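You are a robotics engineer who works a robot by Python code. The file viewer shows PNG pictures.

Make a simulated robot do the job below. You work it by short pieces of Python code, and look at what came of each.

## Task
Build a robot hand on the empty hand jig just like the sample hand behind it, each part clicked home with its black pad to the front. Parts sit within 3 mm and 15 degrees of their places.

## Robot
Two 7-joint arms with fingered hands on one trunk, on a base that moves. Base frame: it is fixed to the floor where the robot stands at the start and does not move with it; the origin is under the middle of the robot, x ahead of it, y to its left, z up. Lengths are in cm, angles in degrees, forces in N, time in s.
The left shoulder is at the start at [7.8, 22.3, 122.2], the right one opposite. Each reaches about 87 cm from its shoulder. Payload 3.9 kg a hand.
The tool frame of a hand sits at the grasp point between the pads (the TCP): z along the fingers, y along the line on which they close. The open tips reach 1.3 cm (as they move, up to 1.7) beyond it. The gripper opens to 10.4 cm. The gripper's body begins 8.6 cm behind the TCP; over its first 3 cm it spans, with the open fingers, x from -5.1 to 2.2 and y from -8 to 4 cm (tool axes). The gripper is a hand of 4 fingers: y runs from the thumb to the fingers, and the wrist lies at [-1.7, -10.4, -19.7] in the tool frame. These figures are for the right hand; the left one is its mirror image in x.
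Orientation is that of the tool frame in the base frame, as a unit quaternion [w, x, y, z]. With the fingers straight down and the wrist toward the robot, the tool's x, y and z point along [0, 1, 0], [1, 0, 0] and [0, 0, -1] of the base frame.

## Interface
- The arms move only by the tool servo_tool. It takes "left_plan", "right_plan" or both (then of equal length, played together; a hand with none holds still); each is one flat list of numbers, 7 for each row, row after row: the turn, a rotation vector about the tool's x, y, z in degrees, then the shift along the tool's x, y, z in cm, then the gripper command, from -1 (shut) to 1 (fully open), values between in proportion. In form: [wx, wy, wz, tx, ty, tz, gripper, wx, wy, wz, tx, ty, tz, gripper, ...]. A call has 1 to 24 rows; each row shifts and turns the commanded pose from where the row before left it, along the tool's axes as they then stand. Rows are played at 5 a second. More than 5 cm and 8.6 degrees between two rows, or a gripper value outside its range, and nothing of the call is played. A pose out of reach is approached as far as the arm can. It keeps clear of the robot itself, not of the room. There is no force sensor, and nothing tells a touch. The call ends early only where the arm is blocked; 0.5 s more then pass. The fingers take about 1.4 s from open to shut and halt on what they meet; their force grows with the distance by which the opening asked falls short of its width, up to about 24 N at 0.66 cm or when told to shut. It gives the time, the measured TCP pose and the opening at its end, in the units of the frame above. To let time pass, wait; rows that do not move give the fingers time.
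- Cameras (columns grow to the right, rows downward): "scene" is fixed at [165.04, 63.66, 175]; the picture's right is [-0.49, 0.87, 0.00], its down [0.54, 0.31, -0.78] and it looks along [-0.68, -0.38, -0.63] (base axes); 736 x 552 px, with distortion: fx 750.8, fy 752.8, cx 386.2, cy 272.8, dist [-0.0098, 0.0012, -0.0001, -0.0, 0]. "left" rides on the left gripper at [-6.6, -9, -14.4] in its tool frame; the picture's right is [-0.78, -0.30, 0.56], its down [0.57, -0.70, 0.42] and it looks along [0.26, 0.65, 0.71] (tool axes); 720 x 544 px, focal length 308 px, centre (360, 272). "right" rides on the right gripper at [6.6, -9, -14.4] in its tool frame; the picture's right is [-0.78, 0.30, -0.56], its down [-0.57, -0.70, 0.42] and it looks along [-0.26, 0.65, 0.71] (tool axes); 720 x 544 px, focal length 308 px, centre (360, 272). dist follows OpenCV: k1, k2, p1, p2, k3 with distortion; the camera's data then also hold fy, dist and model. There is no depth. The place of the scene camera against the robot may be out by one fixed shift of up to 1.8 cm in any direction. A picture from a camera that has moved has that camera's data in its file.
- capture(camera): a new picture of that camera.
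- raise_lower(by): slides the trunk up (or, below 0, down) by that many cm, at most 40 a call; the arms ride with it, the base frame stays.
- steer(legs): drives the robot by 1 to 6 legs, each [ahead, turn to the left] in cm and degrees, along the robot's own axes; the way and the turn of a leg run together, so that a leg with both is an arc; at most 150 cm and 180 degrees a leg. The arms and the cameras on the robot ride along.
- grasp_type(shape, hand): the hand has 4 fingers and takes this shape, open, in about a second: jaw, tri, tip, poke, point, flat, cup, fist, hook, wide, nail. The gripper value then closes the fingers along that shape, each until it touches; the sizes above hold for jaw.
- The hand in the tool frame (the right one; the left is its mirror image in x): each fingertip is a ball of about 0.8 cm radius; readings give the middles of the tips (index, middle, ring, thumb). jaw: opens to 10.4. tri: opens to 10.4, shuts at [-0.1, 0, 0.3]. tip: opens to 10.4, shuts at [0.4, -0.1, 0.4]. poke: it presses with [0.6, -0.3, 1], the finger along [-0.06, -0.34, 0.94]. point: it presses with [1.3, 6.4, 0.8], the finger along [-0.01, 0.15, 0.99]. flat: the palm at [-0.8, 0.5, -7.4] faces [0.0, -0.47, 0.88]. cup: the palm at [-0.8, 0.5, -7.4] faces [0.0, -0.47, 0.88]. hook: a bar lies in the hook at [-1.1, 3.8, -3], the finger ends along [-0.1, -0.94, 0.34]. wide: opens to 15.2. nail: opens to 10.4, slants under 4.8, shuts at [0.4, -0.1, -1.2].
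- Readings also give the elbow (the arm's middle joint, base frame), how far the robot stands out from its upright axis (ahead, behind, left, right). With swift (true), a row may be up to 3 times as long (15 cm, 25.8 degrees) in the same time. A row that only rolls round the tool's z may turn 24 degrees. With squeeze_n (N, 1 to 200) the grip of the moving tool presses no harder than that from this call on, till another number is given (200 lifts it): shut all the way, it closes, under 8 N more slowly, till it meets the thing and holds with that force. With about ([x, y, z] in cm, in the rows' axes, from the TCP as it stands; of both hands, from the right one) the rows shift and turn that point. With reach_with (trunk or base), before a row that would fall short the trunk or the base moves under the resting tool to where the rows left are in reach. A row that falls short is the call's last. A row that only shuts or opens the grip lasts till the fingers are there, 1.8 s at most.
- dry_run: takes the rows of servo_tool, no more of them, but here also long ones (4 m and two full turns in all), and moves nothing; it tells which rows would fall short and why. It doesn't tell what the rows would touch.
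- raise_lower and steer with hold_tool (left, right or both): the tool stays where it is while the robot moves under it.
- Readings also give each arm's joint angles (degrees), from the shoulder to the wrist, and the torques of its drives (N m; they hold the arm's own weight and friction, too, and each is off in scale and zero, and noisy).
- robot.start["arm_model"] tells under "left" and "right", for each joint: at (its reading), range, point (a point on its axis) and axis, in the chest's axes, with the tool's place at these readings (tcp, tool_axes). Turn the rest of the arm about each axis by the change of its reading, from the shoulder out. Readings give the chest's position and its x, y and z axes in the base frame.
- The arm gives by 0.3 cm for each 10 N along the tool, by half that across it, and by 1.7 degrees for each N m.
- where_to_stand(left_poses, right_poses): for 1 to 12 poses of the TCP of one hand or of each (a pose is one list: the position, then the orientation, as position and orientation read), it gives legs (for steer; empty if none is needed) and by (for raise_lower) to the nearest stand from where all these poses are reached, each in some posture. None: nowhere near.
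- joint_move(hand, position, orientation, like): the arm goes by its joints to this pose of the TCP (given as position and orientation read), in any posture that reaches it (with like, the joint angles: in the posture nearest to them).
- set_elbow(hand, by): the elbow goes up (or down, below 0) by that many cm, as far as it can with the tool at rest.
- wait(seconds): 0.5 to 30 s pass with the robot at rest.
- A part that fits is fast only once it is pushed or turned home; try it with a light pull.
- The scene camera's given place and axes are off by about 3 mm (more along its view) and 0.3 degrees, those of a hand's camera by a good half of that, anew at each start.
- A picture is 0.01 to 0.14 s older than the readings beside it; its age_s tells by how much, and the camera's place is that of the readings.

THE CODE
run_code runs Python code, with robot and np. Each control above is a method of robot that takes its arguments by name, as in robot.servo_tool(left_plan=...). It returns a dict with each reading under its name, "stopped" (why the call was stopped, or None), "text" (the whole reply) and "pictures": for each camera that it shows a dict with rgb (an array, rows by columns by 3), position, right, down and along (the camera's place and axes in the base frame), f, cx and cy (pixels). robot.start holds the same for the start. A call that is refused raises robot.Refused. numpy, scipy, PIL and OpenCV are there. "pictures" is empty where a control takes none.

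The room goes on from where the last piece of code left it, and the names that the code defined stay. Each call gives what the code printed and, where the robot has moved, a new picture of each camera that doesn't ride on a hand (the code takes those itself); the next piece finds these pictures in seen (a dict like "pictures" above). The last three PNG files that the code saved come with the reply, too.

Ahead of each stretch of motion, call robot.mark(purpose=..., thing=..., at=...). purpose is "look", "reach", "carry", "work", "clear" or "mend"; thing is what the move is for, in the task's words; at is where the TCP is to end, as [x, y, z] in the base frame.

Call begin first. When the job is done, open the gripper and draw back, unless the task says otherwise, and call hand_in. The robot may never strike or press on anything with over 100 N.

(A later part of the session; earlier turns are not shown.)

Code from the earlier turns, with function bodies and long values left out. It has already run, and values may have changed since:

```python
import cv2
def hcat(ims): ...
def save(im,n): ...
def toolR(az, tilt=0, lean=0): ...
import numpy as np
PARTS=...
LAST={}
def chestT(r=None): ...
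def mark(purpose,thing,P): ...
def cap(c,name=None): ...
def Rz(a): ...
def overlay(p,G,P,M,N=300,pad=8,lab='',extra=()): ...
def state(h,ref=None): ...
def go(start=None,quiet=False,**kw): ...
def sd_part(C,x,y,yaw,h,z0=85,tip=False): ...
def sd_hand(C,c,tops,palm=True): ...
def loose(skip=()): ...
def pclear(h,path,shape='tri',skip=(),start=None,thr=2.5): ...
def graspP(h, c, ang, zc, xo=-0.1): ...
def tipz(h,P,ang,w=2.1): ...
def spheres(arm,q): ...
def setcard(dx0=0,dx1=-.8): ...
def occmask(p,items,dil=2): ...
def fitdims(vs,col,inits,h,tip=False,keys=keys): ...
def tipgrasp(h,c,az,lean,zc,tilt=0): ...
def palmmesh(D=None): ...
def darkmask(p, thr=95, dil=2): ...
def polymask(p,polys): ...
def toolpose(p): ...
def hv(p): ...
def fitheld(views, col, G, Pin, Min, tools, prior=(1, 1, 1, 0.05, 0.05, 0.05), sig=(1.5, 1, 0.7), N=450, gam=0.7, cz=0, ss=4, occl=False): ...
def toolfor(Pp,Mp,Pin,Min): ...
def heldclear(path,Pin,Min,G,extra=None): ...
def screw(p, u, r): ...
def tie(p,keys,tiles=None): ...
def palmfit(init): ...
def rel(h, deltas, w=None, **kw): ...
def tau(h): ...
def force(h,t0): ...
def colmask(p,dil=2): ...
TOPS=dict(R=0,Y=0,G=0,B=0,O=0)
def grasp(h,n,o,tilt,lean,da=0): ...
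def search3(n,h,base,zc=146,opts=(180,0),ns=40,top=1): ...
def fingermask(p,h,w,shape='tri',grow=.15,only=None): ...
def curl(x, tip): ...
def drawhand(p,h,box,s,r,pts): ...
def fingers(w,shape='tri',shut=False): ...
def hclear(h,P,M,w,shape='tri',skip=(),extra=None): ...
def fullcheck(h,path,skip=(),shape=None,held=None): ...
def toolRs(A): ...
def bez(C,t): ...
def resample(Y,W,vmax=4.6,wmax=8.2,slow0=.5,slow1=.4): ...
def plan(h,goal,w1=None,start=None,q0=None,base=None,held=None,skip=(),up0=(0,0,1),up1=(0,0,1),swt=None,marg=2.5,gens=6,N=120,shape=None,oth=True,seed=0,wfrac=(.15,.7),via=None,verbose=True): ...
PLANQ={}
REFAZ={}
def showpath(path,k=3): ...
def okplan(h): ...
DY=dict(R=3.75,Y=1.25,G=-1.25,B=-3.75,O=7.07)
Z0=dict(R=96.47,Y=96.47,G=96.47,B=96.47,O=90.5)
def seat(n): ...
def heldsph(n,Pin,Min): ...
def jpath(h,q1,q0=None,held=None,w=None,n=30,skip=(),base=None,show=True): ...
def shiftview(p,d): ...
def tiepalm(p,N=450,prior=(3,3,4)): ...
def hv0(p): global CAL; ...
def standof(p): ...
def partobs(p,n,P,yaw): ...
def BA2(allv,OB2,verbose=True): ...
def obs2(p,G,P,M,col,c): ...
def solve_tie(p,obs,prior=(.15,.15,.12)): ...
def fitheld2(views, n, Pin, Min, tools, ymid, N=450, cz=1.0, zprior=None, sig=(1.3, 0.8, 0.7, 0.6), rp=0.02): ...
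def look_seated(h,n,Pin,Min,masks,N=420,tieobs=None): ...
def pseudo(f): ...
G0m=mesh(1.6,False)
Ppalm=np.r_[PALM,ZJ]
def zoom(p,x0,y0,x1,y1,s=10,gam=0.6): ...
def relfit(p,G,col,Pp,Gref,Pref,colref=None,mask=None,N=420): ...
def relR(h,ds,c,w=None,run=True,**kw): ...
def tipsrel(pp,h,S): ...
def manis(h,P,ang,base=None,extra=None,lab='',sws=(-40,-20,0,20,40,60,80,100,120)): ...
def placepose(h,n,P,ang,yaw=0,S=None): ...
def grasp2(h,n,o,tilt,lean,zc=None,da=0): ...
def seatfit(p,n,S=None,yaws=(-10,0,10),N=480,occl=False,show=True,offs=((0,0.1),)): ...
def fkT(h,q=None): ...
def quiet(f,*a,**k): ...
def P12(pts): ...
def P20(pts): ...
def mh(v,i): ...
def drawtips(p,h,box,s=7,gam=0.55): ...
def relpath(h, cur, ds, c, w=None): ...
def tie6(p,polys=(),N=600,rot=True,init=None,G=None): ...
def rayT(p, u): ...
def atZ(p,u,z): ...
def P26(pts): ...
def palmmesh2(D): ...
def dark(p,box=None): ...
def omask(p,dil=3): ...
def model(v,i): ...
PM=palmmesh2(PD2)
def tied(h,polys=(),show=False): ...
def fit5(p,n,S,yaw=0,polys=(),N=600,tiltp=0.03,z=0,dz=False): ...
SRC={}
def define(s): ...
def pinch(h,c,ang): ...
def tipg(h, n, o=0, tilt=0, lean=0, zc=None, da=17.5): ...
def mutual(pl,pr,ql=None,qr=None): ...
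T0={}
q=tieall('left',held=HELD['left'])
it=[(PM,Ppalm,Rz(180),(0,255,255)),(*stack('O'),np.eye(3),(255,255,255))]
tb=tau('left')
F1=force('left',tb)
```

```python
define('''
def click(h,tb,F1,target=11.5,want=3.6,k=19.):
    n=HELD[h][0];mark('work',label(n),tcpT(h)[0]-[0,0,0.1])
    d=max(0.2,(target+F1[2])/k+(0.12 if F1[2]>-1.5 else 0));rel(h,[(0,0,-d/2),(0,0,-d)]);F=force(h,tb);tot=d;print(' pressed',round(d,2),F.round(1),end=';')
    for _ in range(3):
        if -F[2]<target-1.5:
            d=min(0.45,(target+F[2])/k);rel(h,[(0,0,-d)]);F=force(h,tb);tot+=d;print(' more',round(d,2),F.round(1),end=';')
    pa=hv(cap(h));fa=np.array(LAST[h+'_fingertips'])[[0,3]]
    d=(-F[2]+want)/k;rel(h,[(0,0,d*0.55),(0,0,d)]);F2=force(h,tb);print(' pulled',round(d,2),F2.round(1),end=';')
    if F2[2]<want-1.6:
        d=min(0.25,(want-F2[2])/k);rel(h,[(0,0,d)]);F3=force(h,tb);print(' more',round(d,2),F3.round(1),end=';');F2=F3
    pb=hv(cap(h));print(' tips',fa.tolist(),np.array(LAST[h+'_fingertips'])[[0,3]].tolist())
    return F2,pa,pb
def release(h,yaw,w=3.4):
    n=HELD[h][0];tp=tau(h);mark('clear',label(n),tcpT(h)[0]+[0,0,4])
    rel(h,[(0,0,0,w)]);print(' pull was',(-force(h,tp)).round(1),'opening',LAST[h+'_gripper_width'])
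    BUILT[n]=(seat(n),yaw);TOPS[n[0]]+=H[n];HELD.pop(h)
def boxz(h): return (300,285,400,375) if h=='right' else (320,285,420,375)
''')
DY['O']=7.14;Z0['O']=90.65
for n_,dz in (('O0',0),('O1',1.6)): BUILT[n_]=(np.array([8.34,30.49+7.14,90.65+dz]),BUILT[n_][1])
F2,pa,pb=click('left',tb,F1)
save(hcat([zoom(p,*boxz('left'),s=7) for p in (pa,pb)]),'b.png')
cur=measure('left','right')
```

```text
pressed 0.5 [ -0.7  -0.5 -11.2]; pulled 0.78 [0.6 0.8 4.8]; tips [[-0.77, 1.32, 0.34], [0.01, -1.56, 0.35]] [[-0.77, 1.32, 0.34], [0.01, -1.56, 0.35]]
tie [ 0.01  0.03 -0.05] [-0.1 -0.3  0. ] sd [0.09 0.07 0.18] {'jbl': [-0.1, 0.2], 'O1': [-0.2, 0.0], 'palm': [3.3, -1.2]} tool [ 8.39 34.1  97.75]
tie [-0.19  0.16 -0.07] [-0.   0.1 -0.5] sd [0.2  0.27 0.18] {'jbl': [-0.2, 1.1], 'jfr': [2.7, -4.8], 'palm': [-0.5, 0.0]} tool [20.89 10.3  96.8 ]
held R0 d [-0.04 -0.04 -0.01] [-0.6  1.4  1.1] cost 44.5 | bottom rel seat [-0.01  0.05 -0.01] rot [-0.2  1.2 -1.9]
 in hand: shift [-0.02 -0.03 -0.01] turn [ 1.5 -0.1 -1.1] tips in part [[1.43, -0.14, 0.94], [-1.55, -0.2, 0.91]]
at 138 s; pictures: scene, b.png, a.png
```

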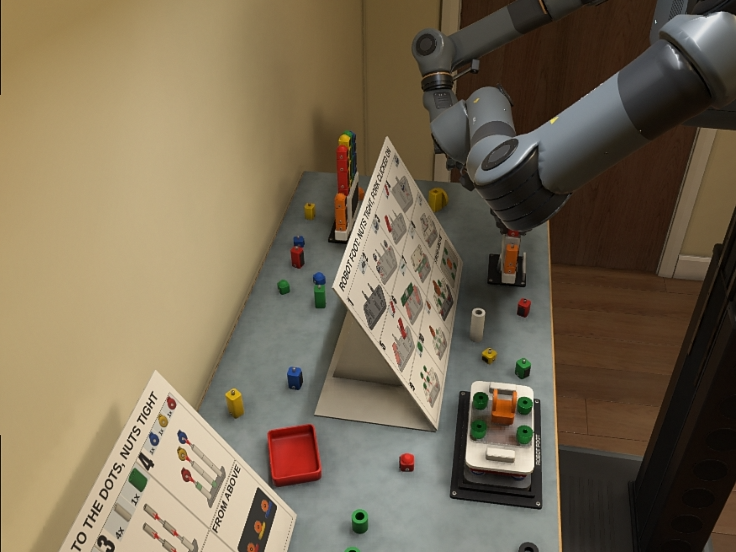

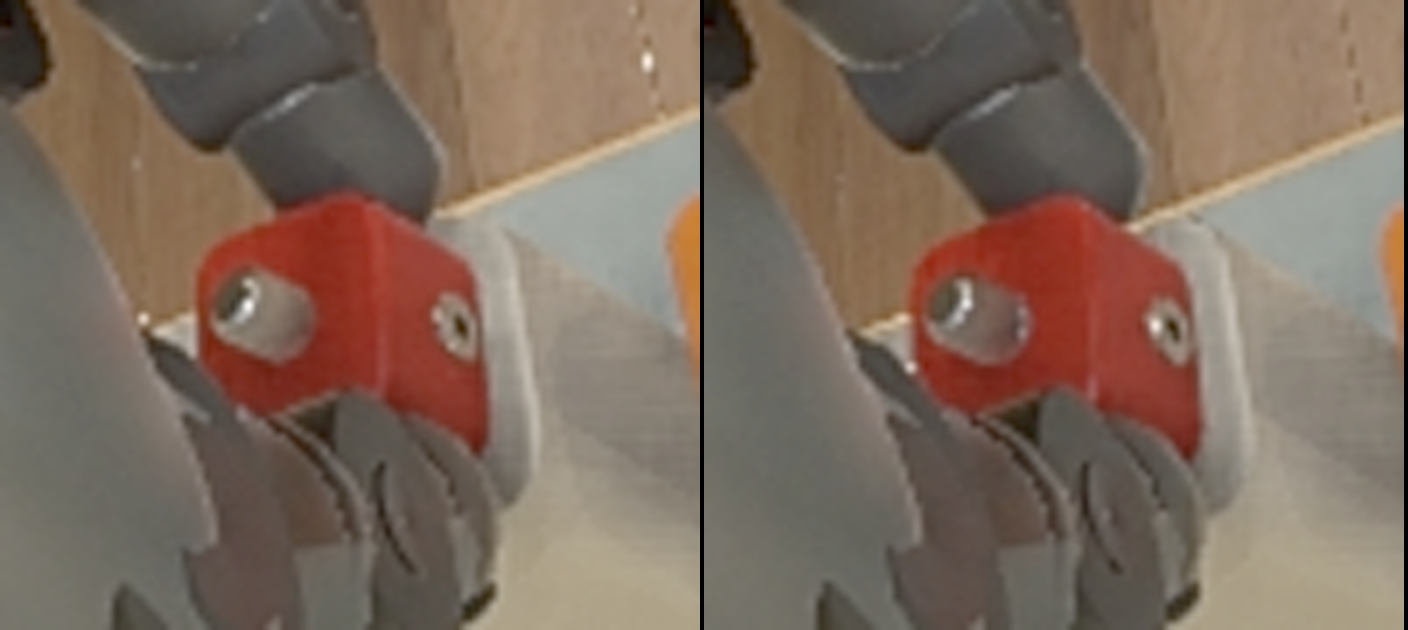

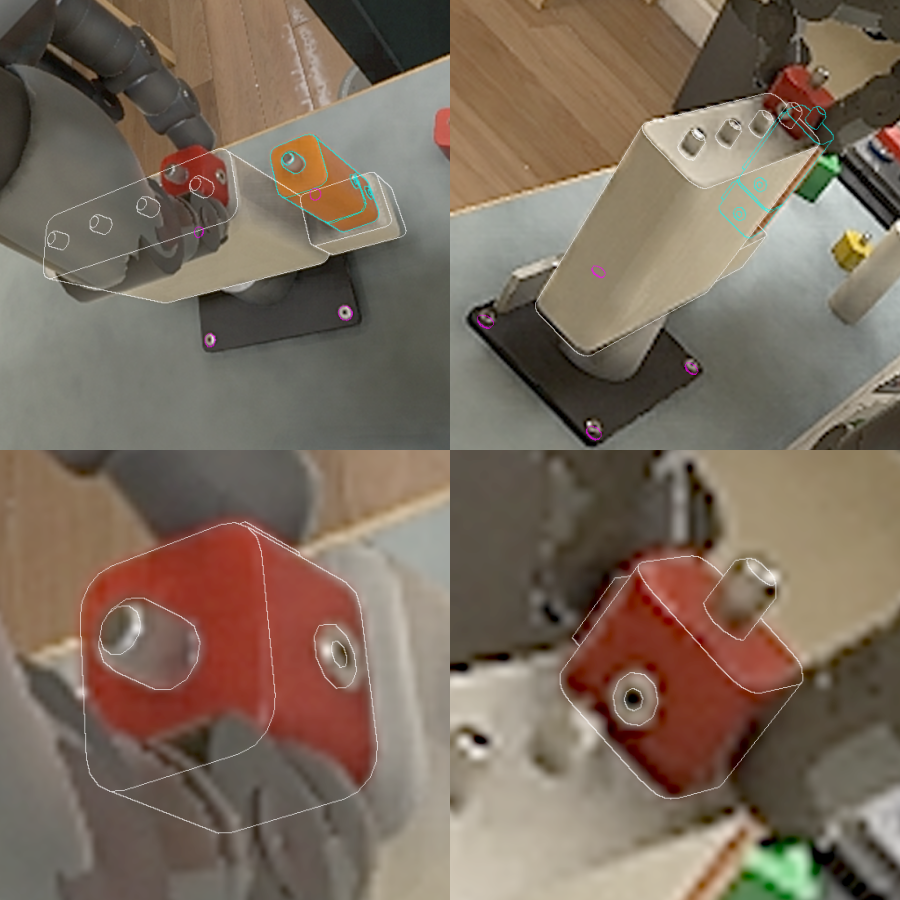

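```python
release('left',-1.5)
src=SRC['tieall'].replace("if obs: q,x,sd,res=solve6(p,obs,c)\n    cam","""if obs:
        q,x,sd,res=solve6(p,obs,c)
        bad=[k for k in res if np.hypot(*res[k])>2.2]
        if bad:
            k=max(bad,key=lambda k:np.hypot(*res[k]));obs=[o for o in obs if o[0]!=k];q=p
            if obs: q,x,sd,res=solve6(p,obs,c)
    q=dict(q)
    cam""").replace("if npx>1500:","if npx>1500 and fr>0.5:")
define(src)
src=SRC['tipg'].replace("da=17.5","da=19");define(src)
c=tsearch('Y0','left',chestT(),top=6)
qq=tieall('left');save(qq['tile'],'a.png')
```

```text
pull was [3.1 0.7 4.6] opening 3.39
Y0 l o-90- t0 l-8 az-19 sw100 arm 3.0tu hand 1.1lo cf41 [  30.   58. -106.   99.  -37.  -35.  124.]
Y0 l o-90+ t0 l-8 az-19 sw2 arm 3.0tu hand 1.1lo cf20 [ -34.    4.   -4.   97. -144.   38.  140.]
Y0 l o0+ t0 l0 az71 sw100 arm 1.4tu hand 1.5tu cf31 [  58.   24. -115.   86. -133.   83.   -8.]
Y0 l o0- t0 l0 az71 sw-24 arm 1.4tu hand 1.5tu cf20 [-24.  -3. -36.  84. -51. -81. 116.]
Y0 l o90- t0 l0 az161 sw70 arm 0.9tu hand 0.6lo cf25 [  32.   32.  -79.   88.   70.  -90. -134.]
Y0 l o90+ t0 l0 az161 sw29 arm 0.9ca hand 0.6lo cf7 [  10.   15.  -31.   71. -155.  108.   10.]
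tie [0.06 0.16 0.02] [-0.  -0.1  0. ] sd [0.07 0.06 0.14] {'jbl': [-0.0, 0.1], 'O1': [0.0, -0.1], 'R0': [0.0, -0.1]} tool [ 8.6  34.13 98.07]
at 139 s; pictures: scene, a.png
```

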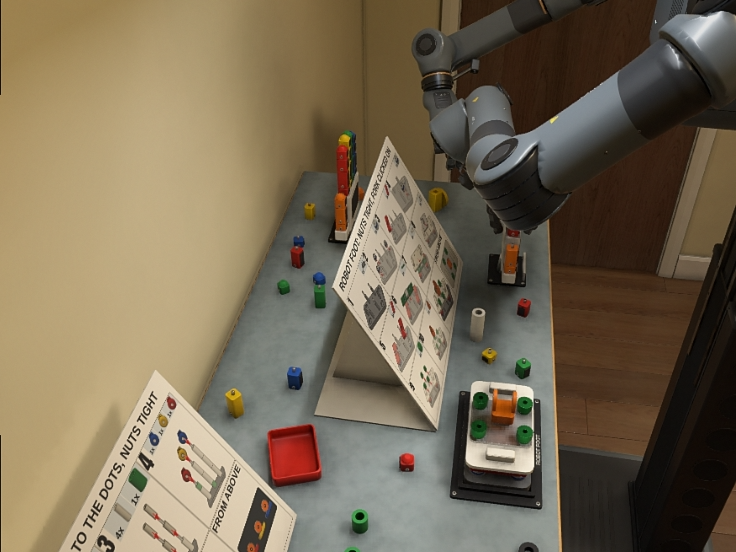

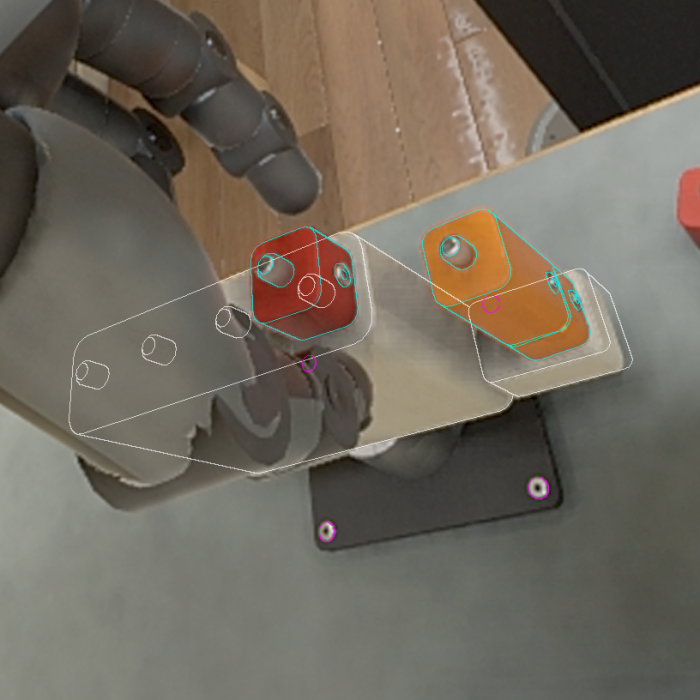

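```python
for t,l in ((0,0),(10,0),(20,0),(-10,0),(0,15),(0,-15),(15,15),(15,-15),(25,0)):
    P,ang=tipg('left','Y0',180,t,l);D=hclear('left',P,toolR(*ang),3.2,'tip',skip=('Y0',));print(t,l,{k:round(v,1) for k,v in D.items() if v<2.5})
c=tsearch('Y0','left',chestT(),opts=(180,),tilts=(-24,-18,-12,0,12,18,24),leans=(-25,-15,0,15,25),top=6)
c=tsearch('Y0','right',chestT(),opts=(0,180),top=6)
```

```text
0 0 {'table': 0.1, 'tubes': -0.8}
10 0 {'table': -0.3, 'tubes': -1.5}
20 0 {'table': -0.6, 'tubes': -1.7}
-10 0 {'table': -0.3, 'tubes': -0.2}
0 15 {'table': 0.0, 'foot': 2.0, 'tubes': -0.0}
0 -15 {'table': 0.1, 'tubes': -1.1}
15 15 {'table': -0.4, 'tubes': -0.6}
15 -15 {'table': -0.5, 'tubes': -2.1}
25 0 {'table': -0.8, 'tubes': -1.7}
Y0 l o180- t0 l25 az253 sw3 arm 2.0fo hand 0.8tu cf22 [ -22.   -1.   -1.   99.   51.  -82. -130.]
Y0 l o180+ t0 l25 az253 sw116 arm 2.0fo hand 0.8tu cf42 [  32.   61. -105.   97.   24.   16.  -26.]
Y0 r o0- t0 l-15 az32 sw19 arm 4.2tu hand 0.9tu cf28 [ 13.   5. -89.  69. -36. -57.  72.]
Y0 r o0+ t0 l-15 az32 sw4 arm 4.2tu hand 0.9tu cf19 [   1.    3.  -62.   83.  145.   52. -142.]
at 139 s; pictures: none, as the robot has not moved
```

```python
g=tipg('left','Y0',0);P0,A0,w0=state('left',-165);P1=P0+[0,0.2,2.8]
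res={}
for az,kw in ((g[1][0]-360,dict(seed=0,gens=8,N=160)),(g[1][0]-360,dict(seed=1,gens=8,N=160,via=((0,0,8,0,-20,-20),(0,0,8,0,-20,-20)) and None)),(g[1][0],dict(seed=0))):
    try:
        pl=plan('left',(g[0]+[0,0,3.0],(az,g[1][1],g[1][2])),w1=3.4,start=(P1,A0,3.4),**kw);showpath(pl,3);res[az,kw['seed']]=(pl,PLANQ['left'].copy())
    except Exception as e: print('err',e)
```

```text
plan left 17 rows cost 24.8 {'err': 0.01, 'arm': 2.2, 'hand': 0.35, 'handmin': 1.55, 'comfort': 10.0, 'sw': 110.0, 'len': 30.0} [  70.   22. -134.  109.   51.  -80. -162.]
(8,34,102|-176,-2,1) > (5,35,102|160,-1,-1) > (3,37,100|136,-1,-4) > (3,40,98|111,-1,-5) > (6,48,93|87,-1,-4) > (11,55,89|71,0,0)
plan left 17 rows cost 24.8 {'err': 0.01, 'arm': 2.2, 'hand': 0.08, 'handmin': 1.4, 'comfort': 10.0, 'sw': 110.0, 'len': 30.0} [  69.   23. -134.  109.   51.  -80. -162.]
(7,35,102|-176,-2,1) > (4,37,101|160,-1,-1) > (3,40,98|136,-1,-4) > (2,44,96|111,-0,-5) > (5,50,92|87,-0,-4) > (11,55,89|71,0,0)
plan left 31 rows cost 40.0 {'err': 0.0, 'arm': 2.1, 'hand': 0.08, 'handmin': 1.39, 'comfort': 17.0, 'sw': -22.0, 'len': 26.0} [-25.  -1. -39.  91. -50. -85. 113.]
(8,34,101|-162,-2,2) > (9,35,101|-139,-1,1) > (9,36,101|-115,1,0) > (9,37,101|-91,2,-0) > (9,39,101|-67,3,-1) > (10,42,100|-42,3,-1) > (10,44,99|-18,3,-1) > (10,47,97|6,3,-0) > (11,50,95|30,2,-0) > (11,54,93|54,1,0) > (11,55,89|71,0,0)
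at 139 s; pictures: none, as the robot has not moved
```

```python
pl,q1=res[g[1][0]-360,0]
pathL=smooth((P0,A0,3.4),[(P0+[0,0.1,1.5],A0,3.4)],pl[1:]);showpath(pathL,2)
REFAZ['left']=-289
gg=(g[0],g[1]-[360,0,0])
dn=descend('left',pathL[-1][:2],gg)
fullcheck('left',pathL+dn,skip=('Y0',));mutual(pathL,None)
if dry2(left=pathL+dn):
    mark('reach',label('Y0'),g[0])
    r=go(left=pathL)
    p,v,ts=see('left','Y0');save(hcat(ts+[cv2.resize(p['rgb'][100:520,150:570],(840,840))]),'a.png')
```

```text
(8,34,101|-174,-2,2) > (7,34,102|171,-2,0) > (5,35,102|156,-1,-2) > (4,36,101|140,-1,-3) > (3,38,99|125,-1,-5) > (3,41,97|110,-1,-5) > (4,45,95|94,-1,-5) > (8,51,92|79,-0,-2) > (11,55,89|71,0,0)
 left 22 rows; ik err 0.01 comfort 9.0 end q [  66.   20. -135.  103.   51.  -77. -163.] sw 110.0 {'table': 3.1, 'foot': 4.6, 'tubes': 1.4, 'built': 3.4}
   hand {'table': 0.11, 'tubes': 1.51, 'loose': 1.64, 'built': 0.23} 
arms apart: min 17.0 at row 6 end 28.5
dry: every row is in reach | 
left P[10.77 55.1  89.27] ang[70.6  0.3  0.2] w3.46 sw110 q[  69.   23. -134.  109.   51.  -80. -163.] zc146.0 {'tubes': 2.1} err[ 0.12  0.01 -0.04] [-0.2  0.3 -0.3]
Y0 [10.96 54.78 51.7   1.6 ] dev 0.0 67.5
at 143 s; pictures: scene, a.png
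```

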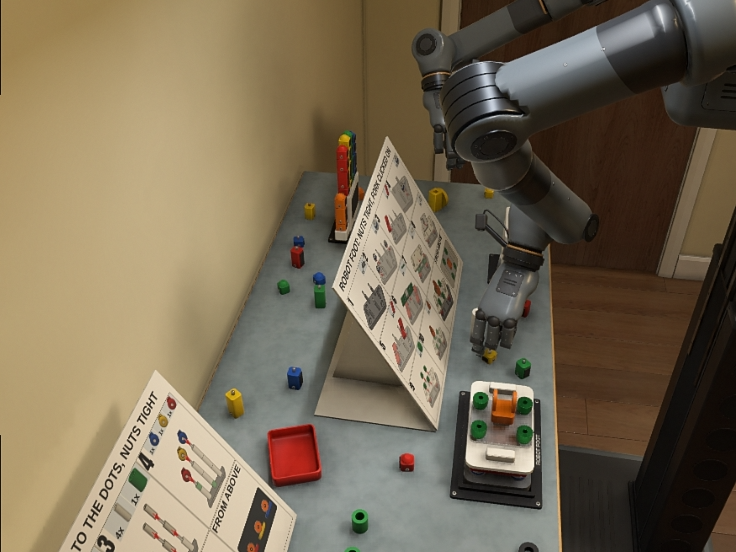

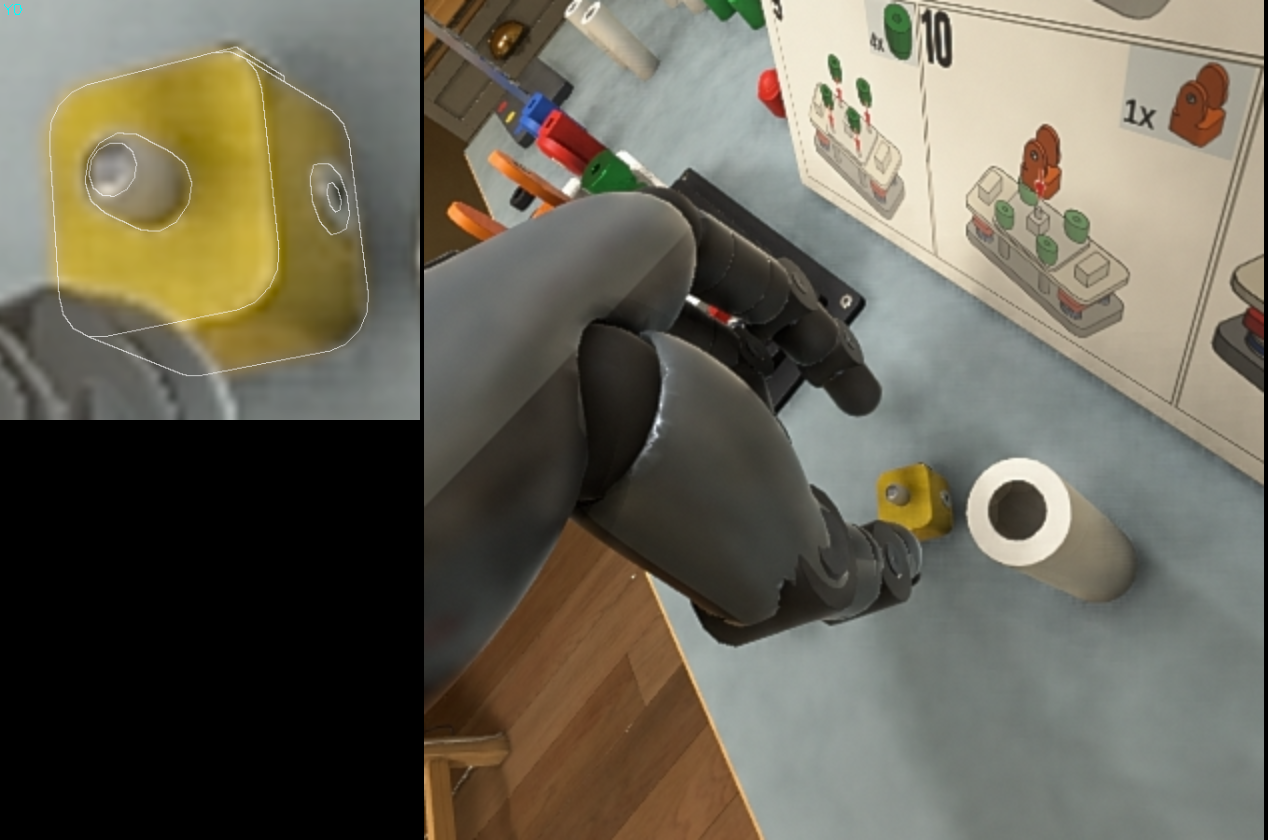

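```python
define('''
def pick(h,n,p,v,o,tilt=0,lean=0,w=3.0,zc=None,minclr=0.4,also=None):
    PARTS[n]=(v[0],v[1],v[2],0);g=tipg(h,n,o,tilt,lean,zc);az=angles(p['tool'][1],REFAZ.get(h))[0]
    g=(g[0],np.r_[g[1][0]+360*round((az-g[1][0])/360),g[1][1:]])
    path=descend(h,p['tool'],g,w=w);fullcheck(h,path,skip=(n,))
    kw={h:path}
    if also: kw.update(also)
    if not dry2(**kw): return None
    mark('reach',label(n),g[0]);r=go(start={h:p['tool']},quiet=True,**kw)
    if r['stopped']: return None
    p2,v2,ts=see(h,n);P,M=p2['tool'];PARTS[n]=(v2[0],v2[1],v2[2],0);g2=tipg(h,n,o,tilt,lean,zc);e=M.T@(g2[0]-P)
    print('grip error in tool',e.round(2),'yaw',round(v2[2]-v[2],1),LAST[h+'_fingertips'])
    if abs(e[0])>0.33 or abs(e[1])>0.4 or abs(e[2])>0.3:
        rel(h,[g2[0]-P]);p2,v2,ts=see(h,n);P,M=p2['tool'];PARTS[n]=(v2[0],v2[1],v2[2],0);print('corrected',(M.T@(tipg(h,n,o,tilt,lean,zc)[0]-P)).round(2))
    ts+=shut(h,n,p2,v2);save(hcat(ts),'a.png');return True
''')
if pick('left','Y0',p,v,0):
    pathL=carryplan('left',azref=-161,swt=65)
    fullcheck('left',pathL,skip=('Y0',));dry2(left=pathL);mutual(pathL,None)
```

```text
left 4 rows; ik err 0.0 comfort 9.0 end q [  65.   20. -135.  103.   50.  -78. -163.] sw 109.0 {'table': 3.1, 'foot': 4.6, 'tubes': 1.3}
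   hand {'table': 0.11, 'tubes': 1.46, 'loose': 1.68} 
dry: every row is in reach | 
Y0 [11.07 55.   51.88  1.6 ] dev 0.0 135.9
grip error in tool [-0.11  0.08 -0.07] yaw 0.2 [[-0.91, 2.23, 0.42], [1.14, -0.22, -4.6], [3.07, -0.74, -5.37], [-0.07, -2.45, 0.3]]
tips [-0.87  1.57  0.35] [ 0.19 -1.5   0.31] w 1.53
 in hand: shift [-0.06  0.02 -0.01] turn [-5.7  2.4  3.5] tips in part [[1.68, -0.0, 0.97], [-1.56, 0.2, 0.88]]
plan left 18 rows cost 24.6 {'err': 0.01, 'arm': 2.4, 'hand': 0.0, 'handmin': 0.62, 'comfort': 10.0, 'sw': 70.0, 'len': 38.0} [ 51.  21. -80.  95.  94. -72. -89.]
   from [-289.    0.   -0.] to [-164.   -4.    4.]
(8,54,91|80,-0,-1) > (4,51,94|95,-2,-2) > (2,48,96|110,-3,-2) > (1,45,98|126,-4,-2) > (2,42,100|141,-5,-2) > (3,38,101|157,-5,-1) > (5,35,102|172,-5,1) > (8,32,101|-173,-4,3) > (8,31,99|-164,-4,4)
 left 18 rows; ik err 0.02 comfort 11.0 end q [ 51.  21. -80.  95.  94. -72. -89.] sw 70.0 {'table': 5.2, 'foot': 6.0, 'tubes': 2.0, 'built': 3.9}
   hand {'table': 0.59, 'tubes': 1.81, 'loose': 2.04, 'built': 1.17} 
dry: every row is in reach | 
arms apart: min 16.5 at row 16 end 16.5
at 146 s; pictures: scene, a.png
```

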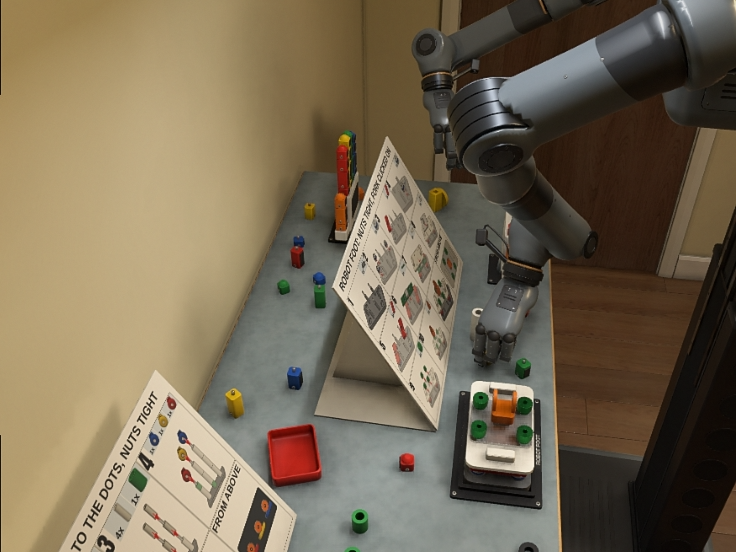

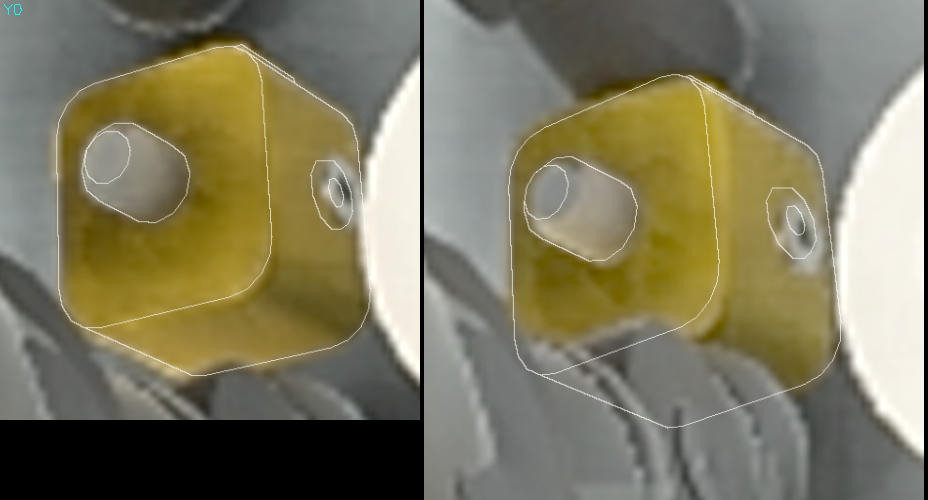

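```python
define('''
def fitH(h,n,views,Pin,Min,tool,zc=None,pri=(2,2,12,0.03,0.03,0.01),N=500,show=True,sig=(2,1.3,0.8,0.7),starts=((0,0,0),(0.12,0.05,9),(-0.12,-0.05,-9))):
    G=mesh(H[n],n[1]=='3');P,M=tool
    zc=zc if zc is not None else float(np.clip((Min.T@(np.array([0,0,0.33])-Pin))[2],0.5,H[n]))
    c0=Pin+Min@[0,0,zc]
    def inh(v):
        Rm=Rot.from_rotvec(v[3:6],degrees=True).as_matrix()@Min
        return c0+v[:3]-Rm@np.array([0,0,zc]),Rm
    def m(v,i):
        a,b=inh(v);return (G,P+M@a,M@b)
    res=[]
    for sx,sy,sr in starts:
        v,cst=fit2(views,n[0],m,[sx,sy,0,0,0,sr],[0.04]*3+[1.]*3,prior=pri,sig=sig,ss=5,mean=np.zeros(6));res.append((cst,v))
    res.sort(key=lambda r:r[0]);cst,v=res[0];a,b=inh(v)
    if show: print('held',n,'d',v[:3].round(2),v[3:].round(1),'costs',[(round(c),round(x[5])) for c,x in res],'| bottom rel seat',(P+M@a-seat(n)).round(2),'rot',Rot.from_matrix(M@b@Rz(180).T).as_rotvec(degrees=True).round(1))
    return a,b,[ov2(p,*m(v,0),N=N,pad=8,gam=0.55) for p in views]
''')
define(SRC['shut'].replace("pri=(0.5,0.5,25,0.05,0.05,0.01),show=False","pri=(0.5,0.5,25,0.6,0.6,0.01),show=True"))
q=hv(cap('left'));P,M=q['tool']
ts=shut('left','Y0',q,np.array(PARTS['Y0'][:3]));save(hcat(ts),'b.png')
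pathL=carryplan('left',azref=-161,swt=65)
fullcheck('left',pathL,skip=('Y0',))
if dry2(left=pathL) and okplan('left'):
    mark('carry',label('Y0'),pathL[-1][0]);r=go(left=pathL);REFAZ['left']=-161
    cur=measure('left','right')
```

```text
tips [-0.87  1.57  0.35] [ 0.19 -1.5   0.31] w 1.53
held Y0 d [ 0.02  0.07 -0.01] [ 0.7 -1.5 -3.6] costs [(92, -4), (93, -2), (96, -3)] | bottom rel seat [  2.77  23.31 -11.46] rot [   0.7   -1.9 -124.5]
 in hand: shift [-0.01  0.06 -0.01] turn [-1.6  0.2  3.6] tips in part [[1.67, -0.0, 0.91], [-1.57, 0.21, 0.94]]
plan left 18 rows cost 24.5 {'err': 0.01, 'arm': 2.4, 'hand': 0.0, 'handmin': 0.62, 'comfort': 10.0, 'sw': 69.0, 'len': 37.0} [ 51.  19. -81.  95.  90. -74. -84.]
   from [-289.    0.   -0.] to [-165.   -1.    1.]
(8,54,91|77,-0,-1) > (5,50,94|93,-0,-2) > (3,47,97|108,-1,-3) > (3,44,99|124,-1,-4) > (3,41,100|140,-1,-4) > (5,38,102|155,-2,-3) > (7,35,102|171,-1,-2) > (8,32,102|-173,-1,-0) > (8,31,99|-165,-1,1)
 left 18 rows; ik err 0.02 comfort 11.0 end q [ 52.  19. -81.  95.  90. -74. -84.] sw 70.0 {'table': 5.2, 'foot': 5.9, 'tubes': 2.1, 'built': 4.1}
   hand {'table': 0.6, 'tubes': 1.82, 'loose': 2.06, 'built': 1.15} 
dry: every row is in reach | 
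left P[ 8.36 31.16 99.28] ang[-164.5   -0.7    0.7] w1.38 sw69 q[ 52.  19. -81.  95.  90. -74. -84.] zc145.9 {'built': 4.1} err[-0.05 -0.17  0.05] [0.4 0.2 0.2]
tie [-0.01  0.08  0.13] [-0.1 -0.  -0. ] sd [0.06 0.04 0.12] {'jbl': [0.4, -0.1], 'jbr': [-0.4, 0.0], 'O1': [-0.1, 0.2], 'R0': [0.1, -0.1]} tool [ 8.48 31.22 99.39]
tie [0.17 0.03 0.15] [-0.1 -0.5  0.6] sd [0.18 0.19 0.16] {'jbl': [-0.5, 0.3], 'jbr': [0.5, 0.2], 'R0': [-0.7, -0.8], 'palm': [0.6, -0.0]} tool [21.24 10.17 97.05]
held Y0 d [0.01 0.22 0.19] [-0.4 -0.6  1. ] costs [(113, 1), (113, 1), (115, 1)] | bottom rel seat [-0.15 -0.18  1.47] rot [ 0.7  0.6 -0.8]
 in hand: shift [0.   0.22 0.19] turn [-0.5 -0.5 -1. ] tips in part [[1.46, -0.05, 1.09], [-1.72, -0.05, 1.23]]
at 150 s; pictures: scene, b.png, a.png
```

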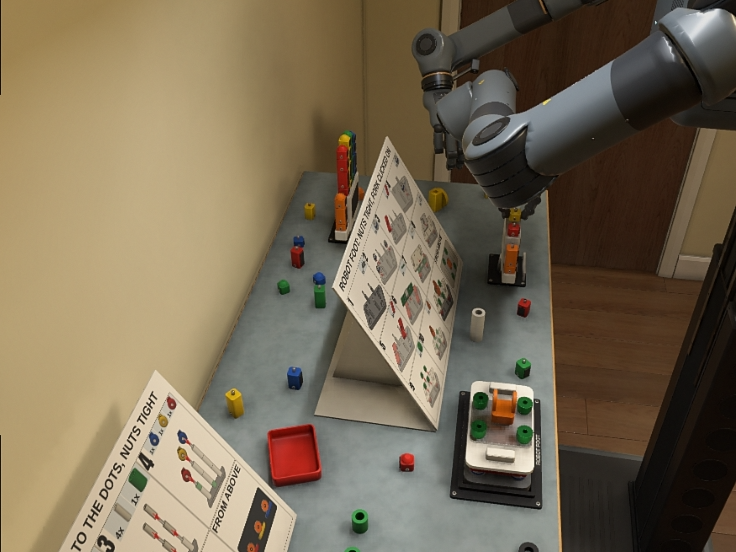

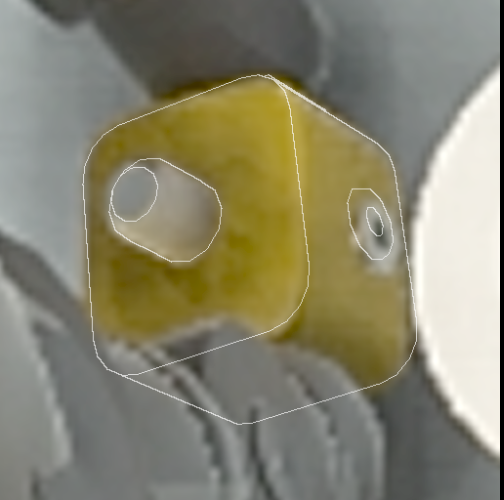

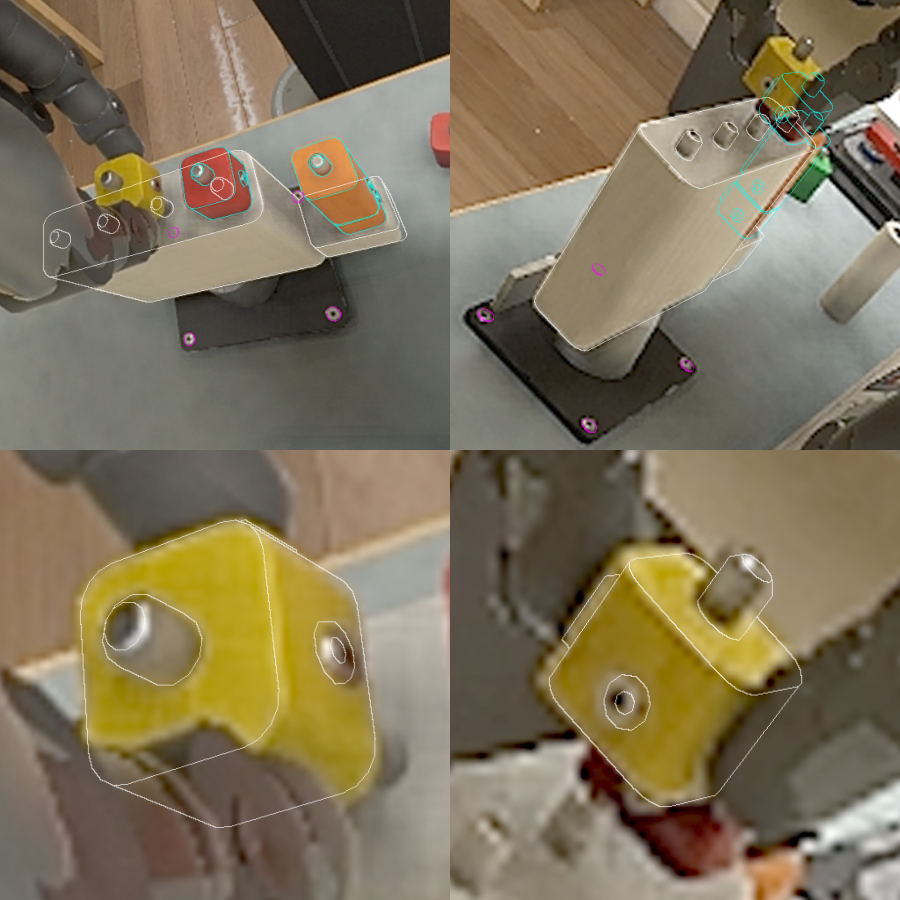

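```python
src=SRC['tieall'].replace("ho=handocc(h,p,held);","ho=handocc(h,p,held)\n    if oth(h) in HELD:\n        n_,a_,b_=HELD[oth(h)];P_,M_=tcpT(oth(h));ho=addocc(scenemask(ho,oth(h),(P_,M_),np.r_[PALM,97.]),[(mesh(H[n_],n_[1]=='3'),P_+M_@a_,M_@b_)],2)\n    ")
define(src)
F1=put('left',cur,zend=0.2)
cur=measure('left','right')
```

```text
put 6 rows {'built': 0.3} force [-0.3  0.  -0.1] [-0.87, 1.57, 0.35] [0.03, -1.48, 0.22]
tie [0.1  0.09 0.07] [-0.1  0.1 -0.1] sd [0.05 0.04 0.1 ] {'jbl': [0.2, -0.2], 'jbr': [-0.2, 0.0], 'O1': [0.0, 0.2], 'R0': [-0.0, -0.0]} tool [ 8.49 31.36 98.02]
tie [-0.02 -0.05  0.02] [-0.  -0.1 -0.2] sd [0.12 0.18 0.14] {'jbl': [0.1, 0.4], 'jfr': [0.0, -0.1], 'palm': [-0.2, -0.2]} tool [21.07 10.08 96.91]
held Y0 d [-0.02 -0.03 -0.02] [-2.2  1.4 -0.7] costs [(105, -1), (105, -1), (105, -1)] | bottom rel seat [-0.13 -0.07  0.11] rot [-2.2  1.8  0.6]
 in hand: shift [ 0.01  0.01 -0.02] turn [ 2.  -1.7  0.6] tips in part [[1.48, -0.05, 1.03], [-1.69, -0.0, 1.26]]
at 151 s; pictures: scene, a.png
```

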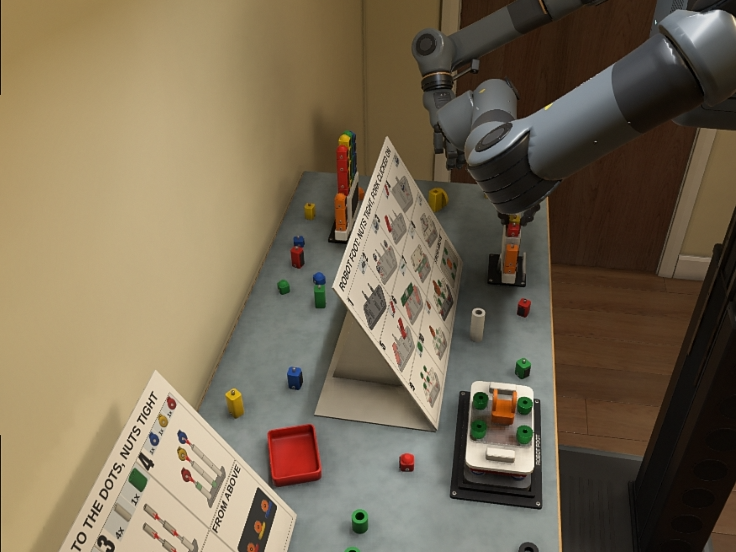

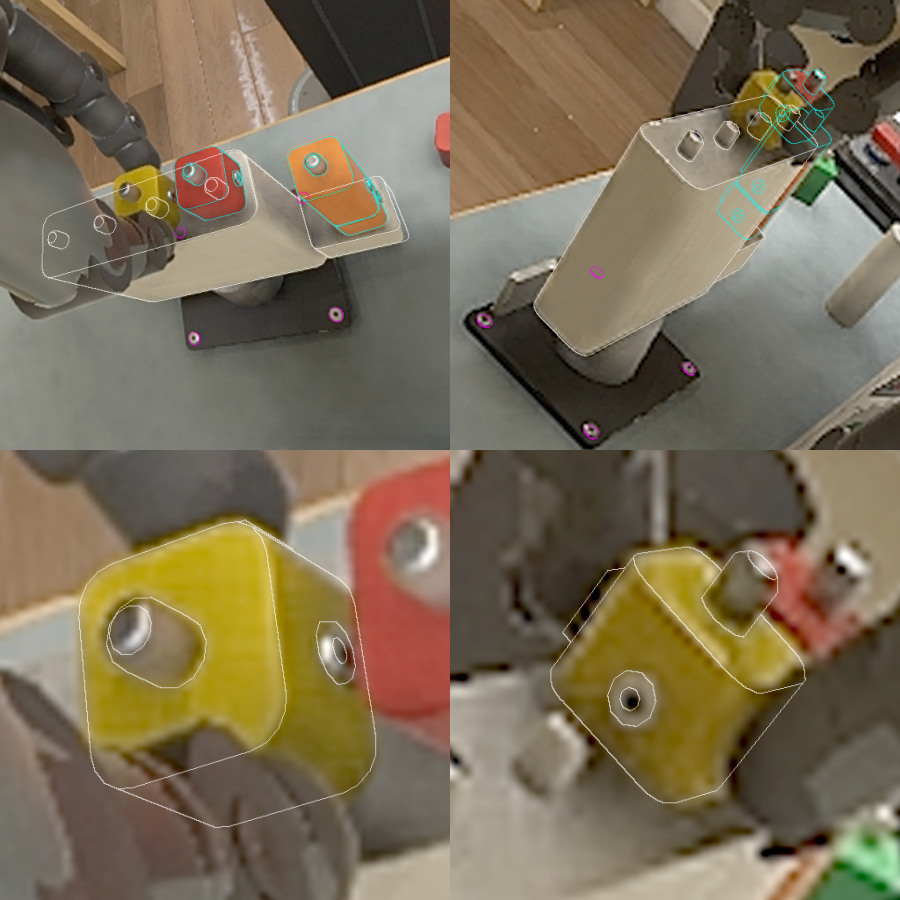

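```python
define('''
def finish(h,F1,second=None,w=3.4,skip=''):
    n=HELD[h][0];F2,pa,pb=click(h,T0[h],F1)
    save(hcat([zoom(p,*boxz(h),s=6) for p in (pa,pb)]),'b.png')
    P,M=measure(h,second,skip=skip);_,a,b=HELD[h];d=P+M@a-seat(n);yaw=Rot.from_matrix(M@b@Rz(180).T).as_rotvec(degrees=True)[2]
    if F2[2]>1.8 and abs(yaw)<7: release(h,float(yaw),w);return True
    print('NOT released');return False
''')
finish('left',F1,'right')
```

```text
pressed 0.72 [ -0.3  -2.9 -10.1]; pulled 0.72 [ 1.1 -0.3  1.2]; more 0.12 [ 0.7 -0.1  3. ]; tips [[-0.87, 1.57, 0.35], [0.03, -1.48, 0.22]] [[-0.87, 1.57, 0.35], [0.12, -1.52, 0.29]]
tie [0.09 0.05 0.04] [-0.1  0.   0.1] sd [0.05 0.04 0.1 ] {'jbl': [-0.0, -0.3], 'jbr': [-0.1, 0.2], 'O1': [0.1, 0.1], 'R0': [-0.0, -0.1]} tool [ 8.54 31.37 98.15]
tie [ 0.01 -0.09  0.09] [-0.1 -0.3 -0.1] sd [0.12 0.2  0.16] {'jbl': [0.1, 0.2], 'jbr': [0.1, 0.2], 'palm': [-0.1, -0.4]} tool [21.1  10.03 96.98]
held Y0 d [ 0.01 -0.06 -0.07] [0.7 0.4 2.4] costs [(78, 2), (79, 3), (80, 2)] | bottom rel seat [-0.02 -0.06  0.31] rot [-2.4  0.9 -1.7]
 in hand: shift [ 0.02 -0.07 -0.07] turn [ 0.1  0.7 -2.5] tips in part [[1.54, 0.02, 0.98], [-1.7, 0.0, 1.1]]
 pull was [ 1.  -0.2  2.3] opening 3.55
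at 155 s; pictures: scene, b.png, a.png
```

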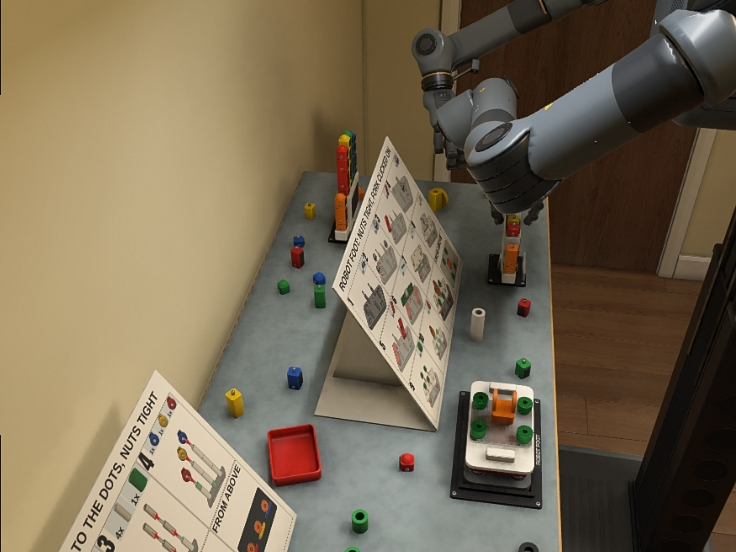

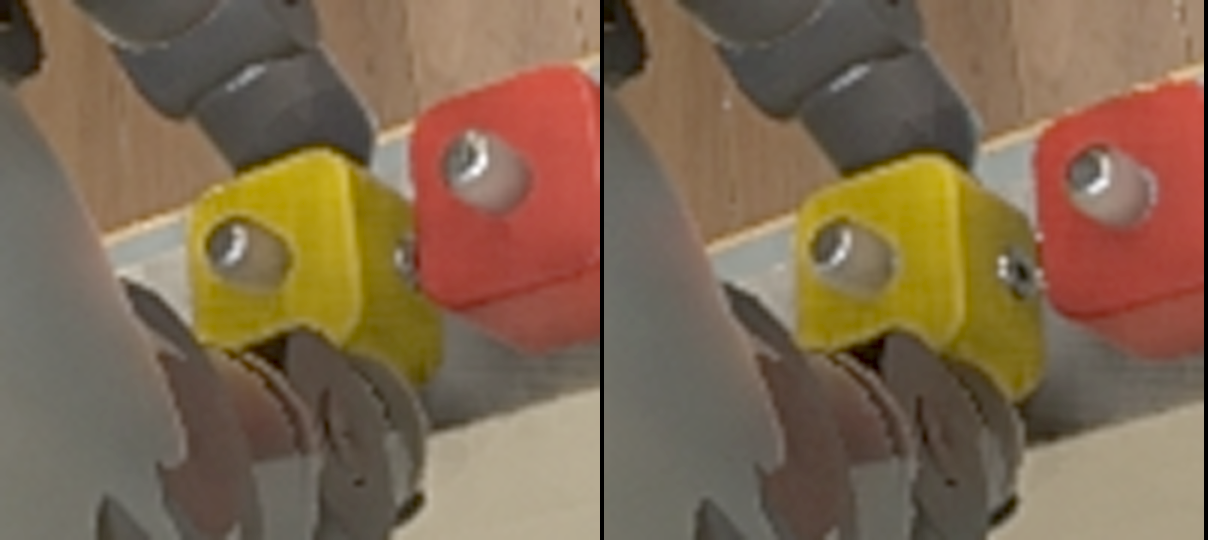

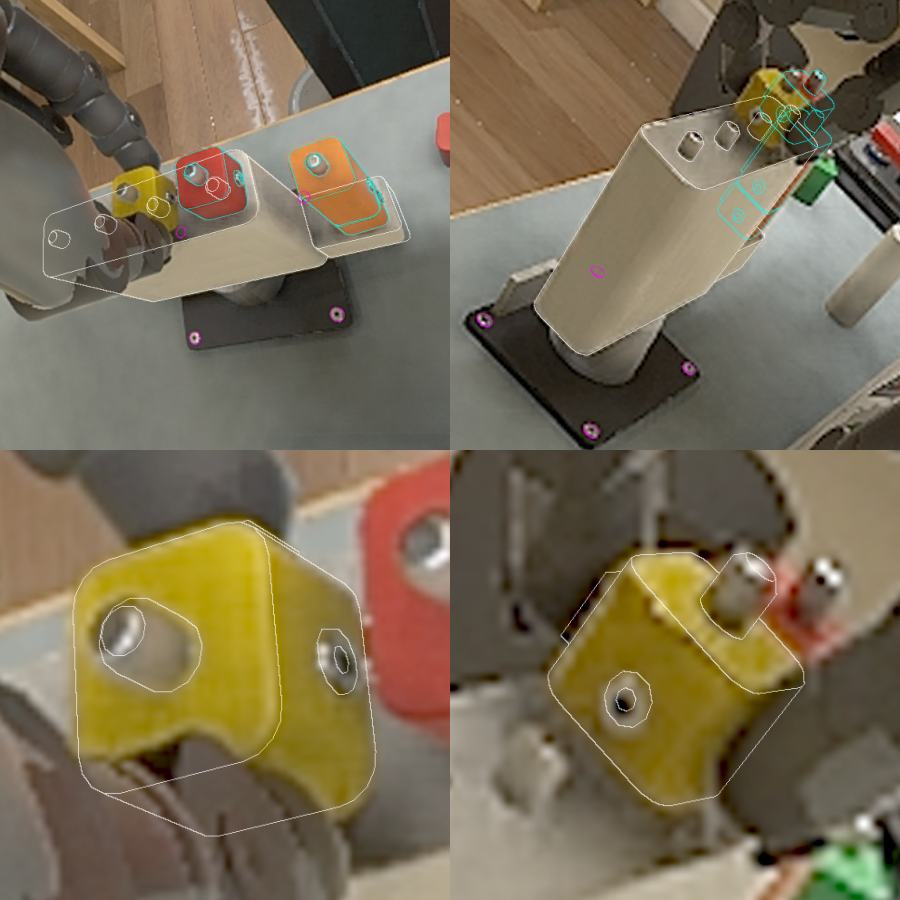

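```python
BUILT.pop('Y0');TOPS['Y']=0
q=tieall('left');P,M=q['tool']
qR=tieall('right',skip='R')
m=thumbopen('left',addocc(q,builtitems(),1))
v,t=fit5(m,'Y0',seat('Y0'),0,N=600,tiltp=0.05)
save(hcat([t,overlay(qR,(355,100,405,150),[(G0m,seat('Y0'),Rz(180),(255,255,255)),(PM,Ppalm,Rz(180),(0,255,255))],s=12)]),'a.png')
print(tipsrel(q,'left',seat('Y0')))
```

```text
tie [0.08 0.04 0.05] [-0.1  0.1 -0. ] sd [0.05 0.04 0.1 ] {'jbl': [0.0, -0.2], 'jbr': [-0.1, 0.1], 'O1': [0.1, 0.1], 'R0': [-0.0, -0.1]} tool [ 8.56 31.36 98.15]
tie [-0.05 -0.02  0.05] [-0.1 -0.1 -0.2] sd [0.13 0.18 0.14] {'jbl': [0.1, 0.5], 'jfr': [0.1, -0.1], 'palm': [-0.2, -0.2]} tool [21.05 10.1  96.91]
Y0 xy [-0.02 -0.15] tilt [-3.4 -1.1] yaw 1.6 cost 113.4
[[-2.31, -0.17, 1.22], [0.85, -1.09, 6.28], [1.78, -2.83, 7.19], [2.73, 0.32, 1.37]]
at 155 s; pictures: a.png
```

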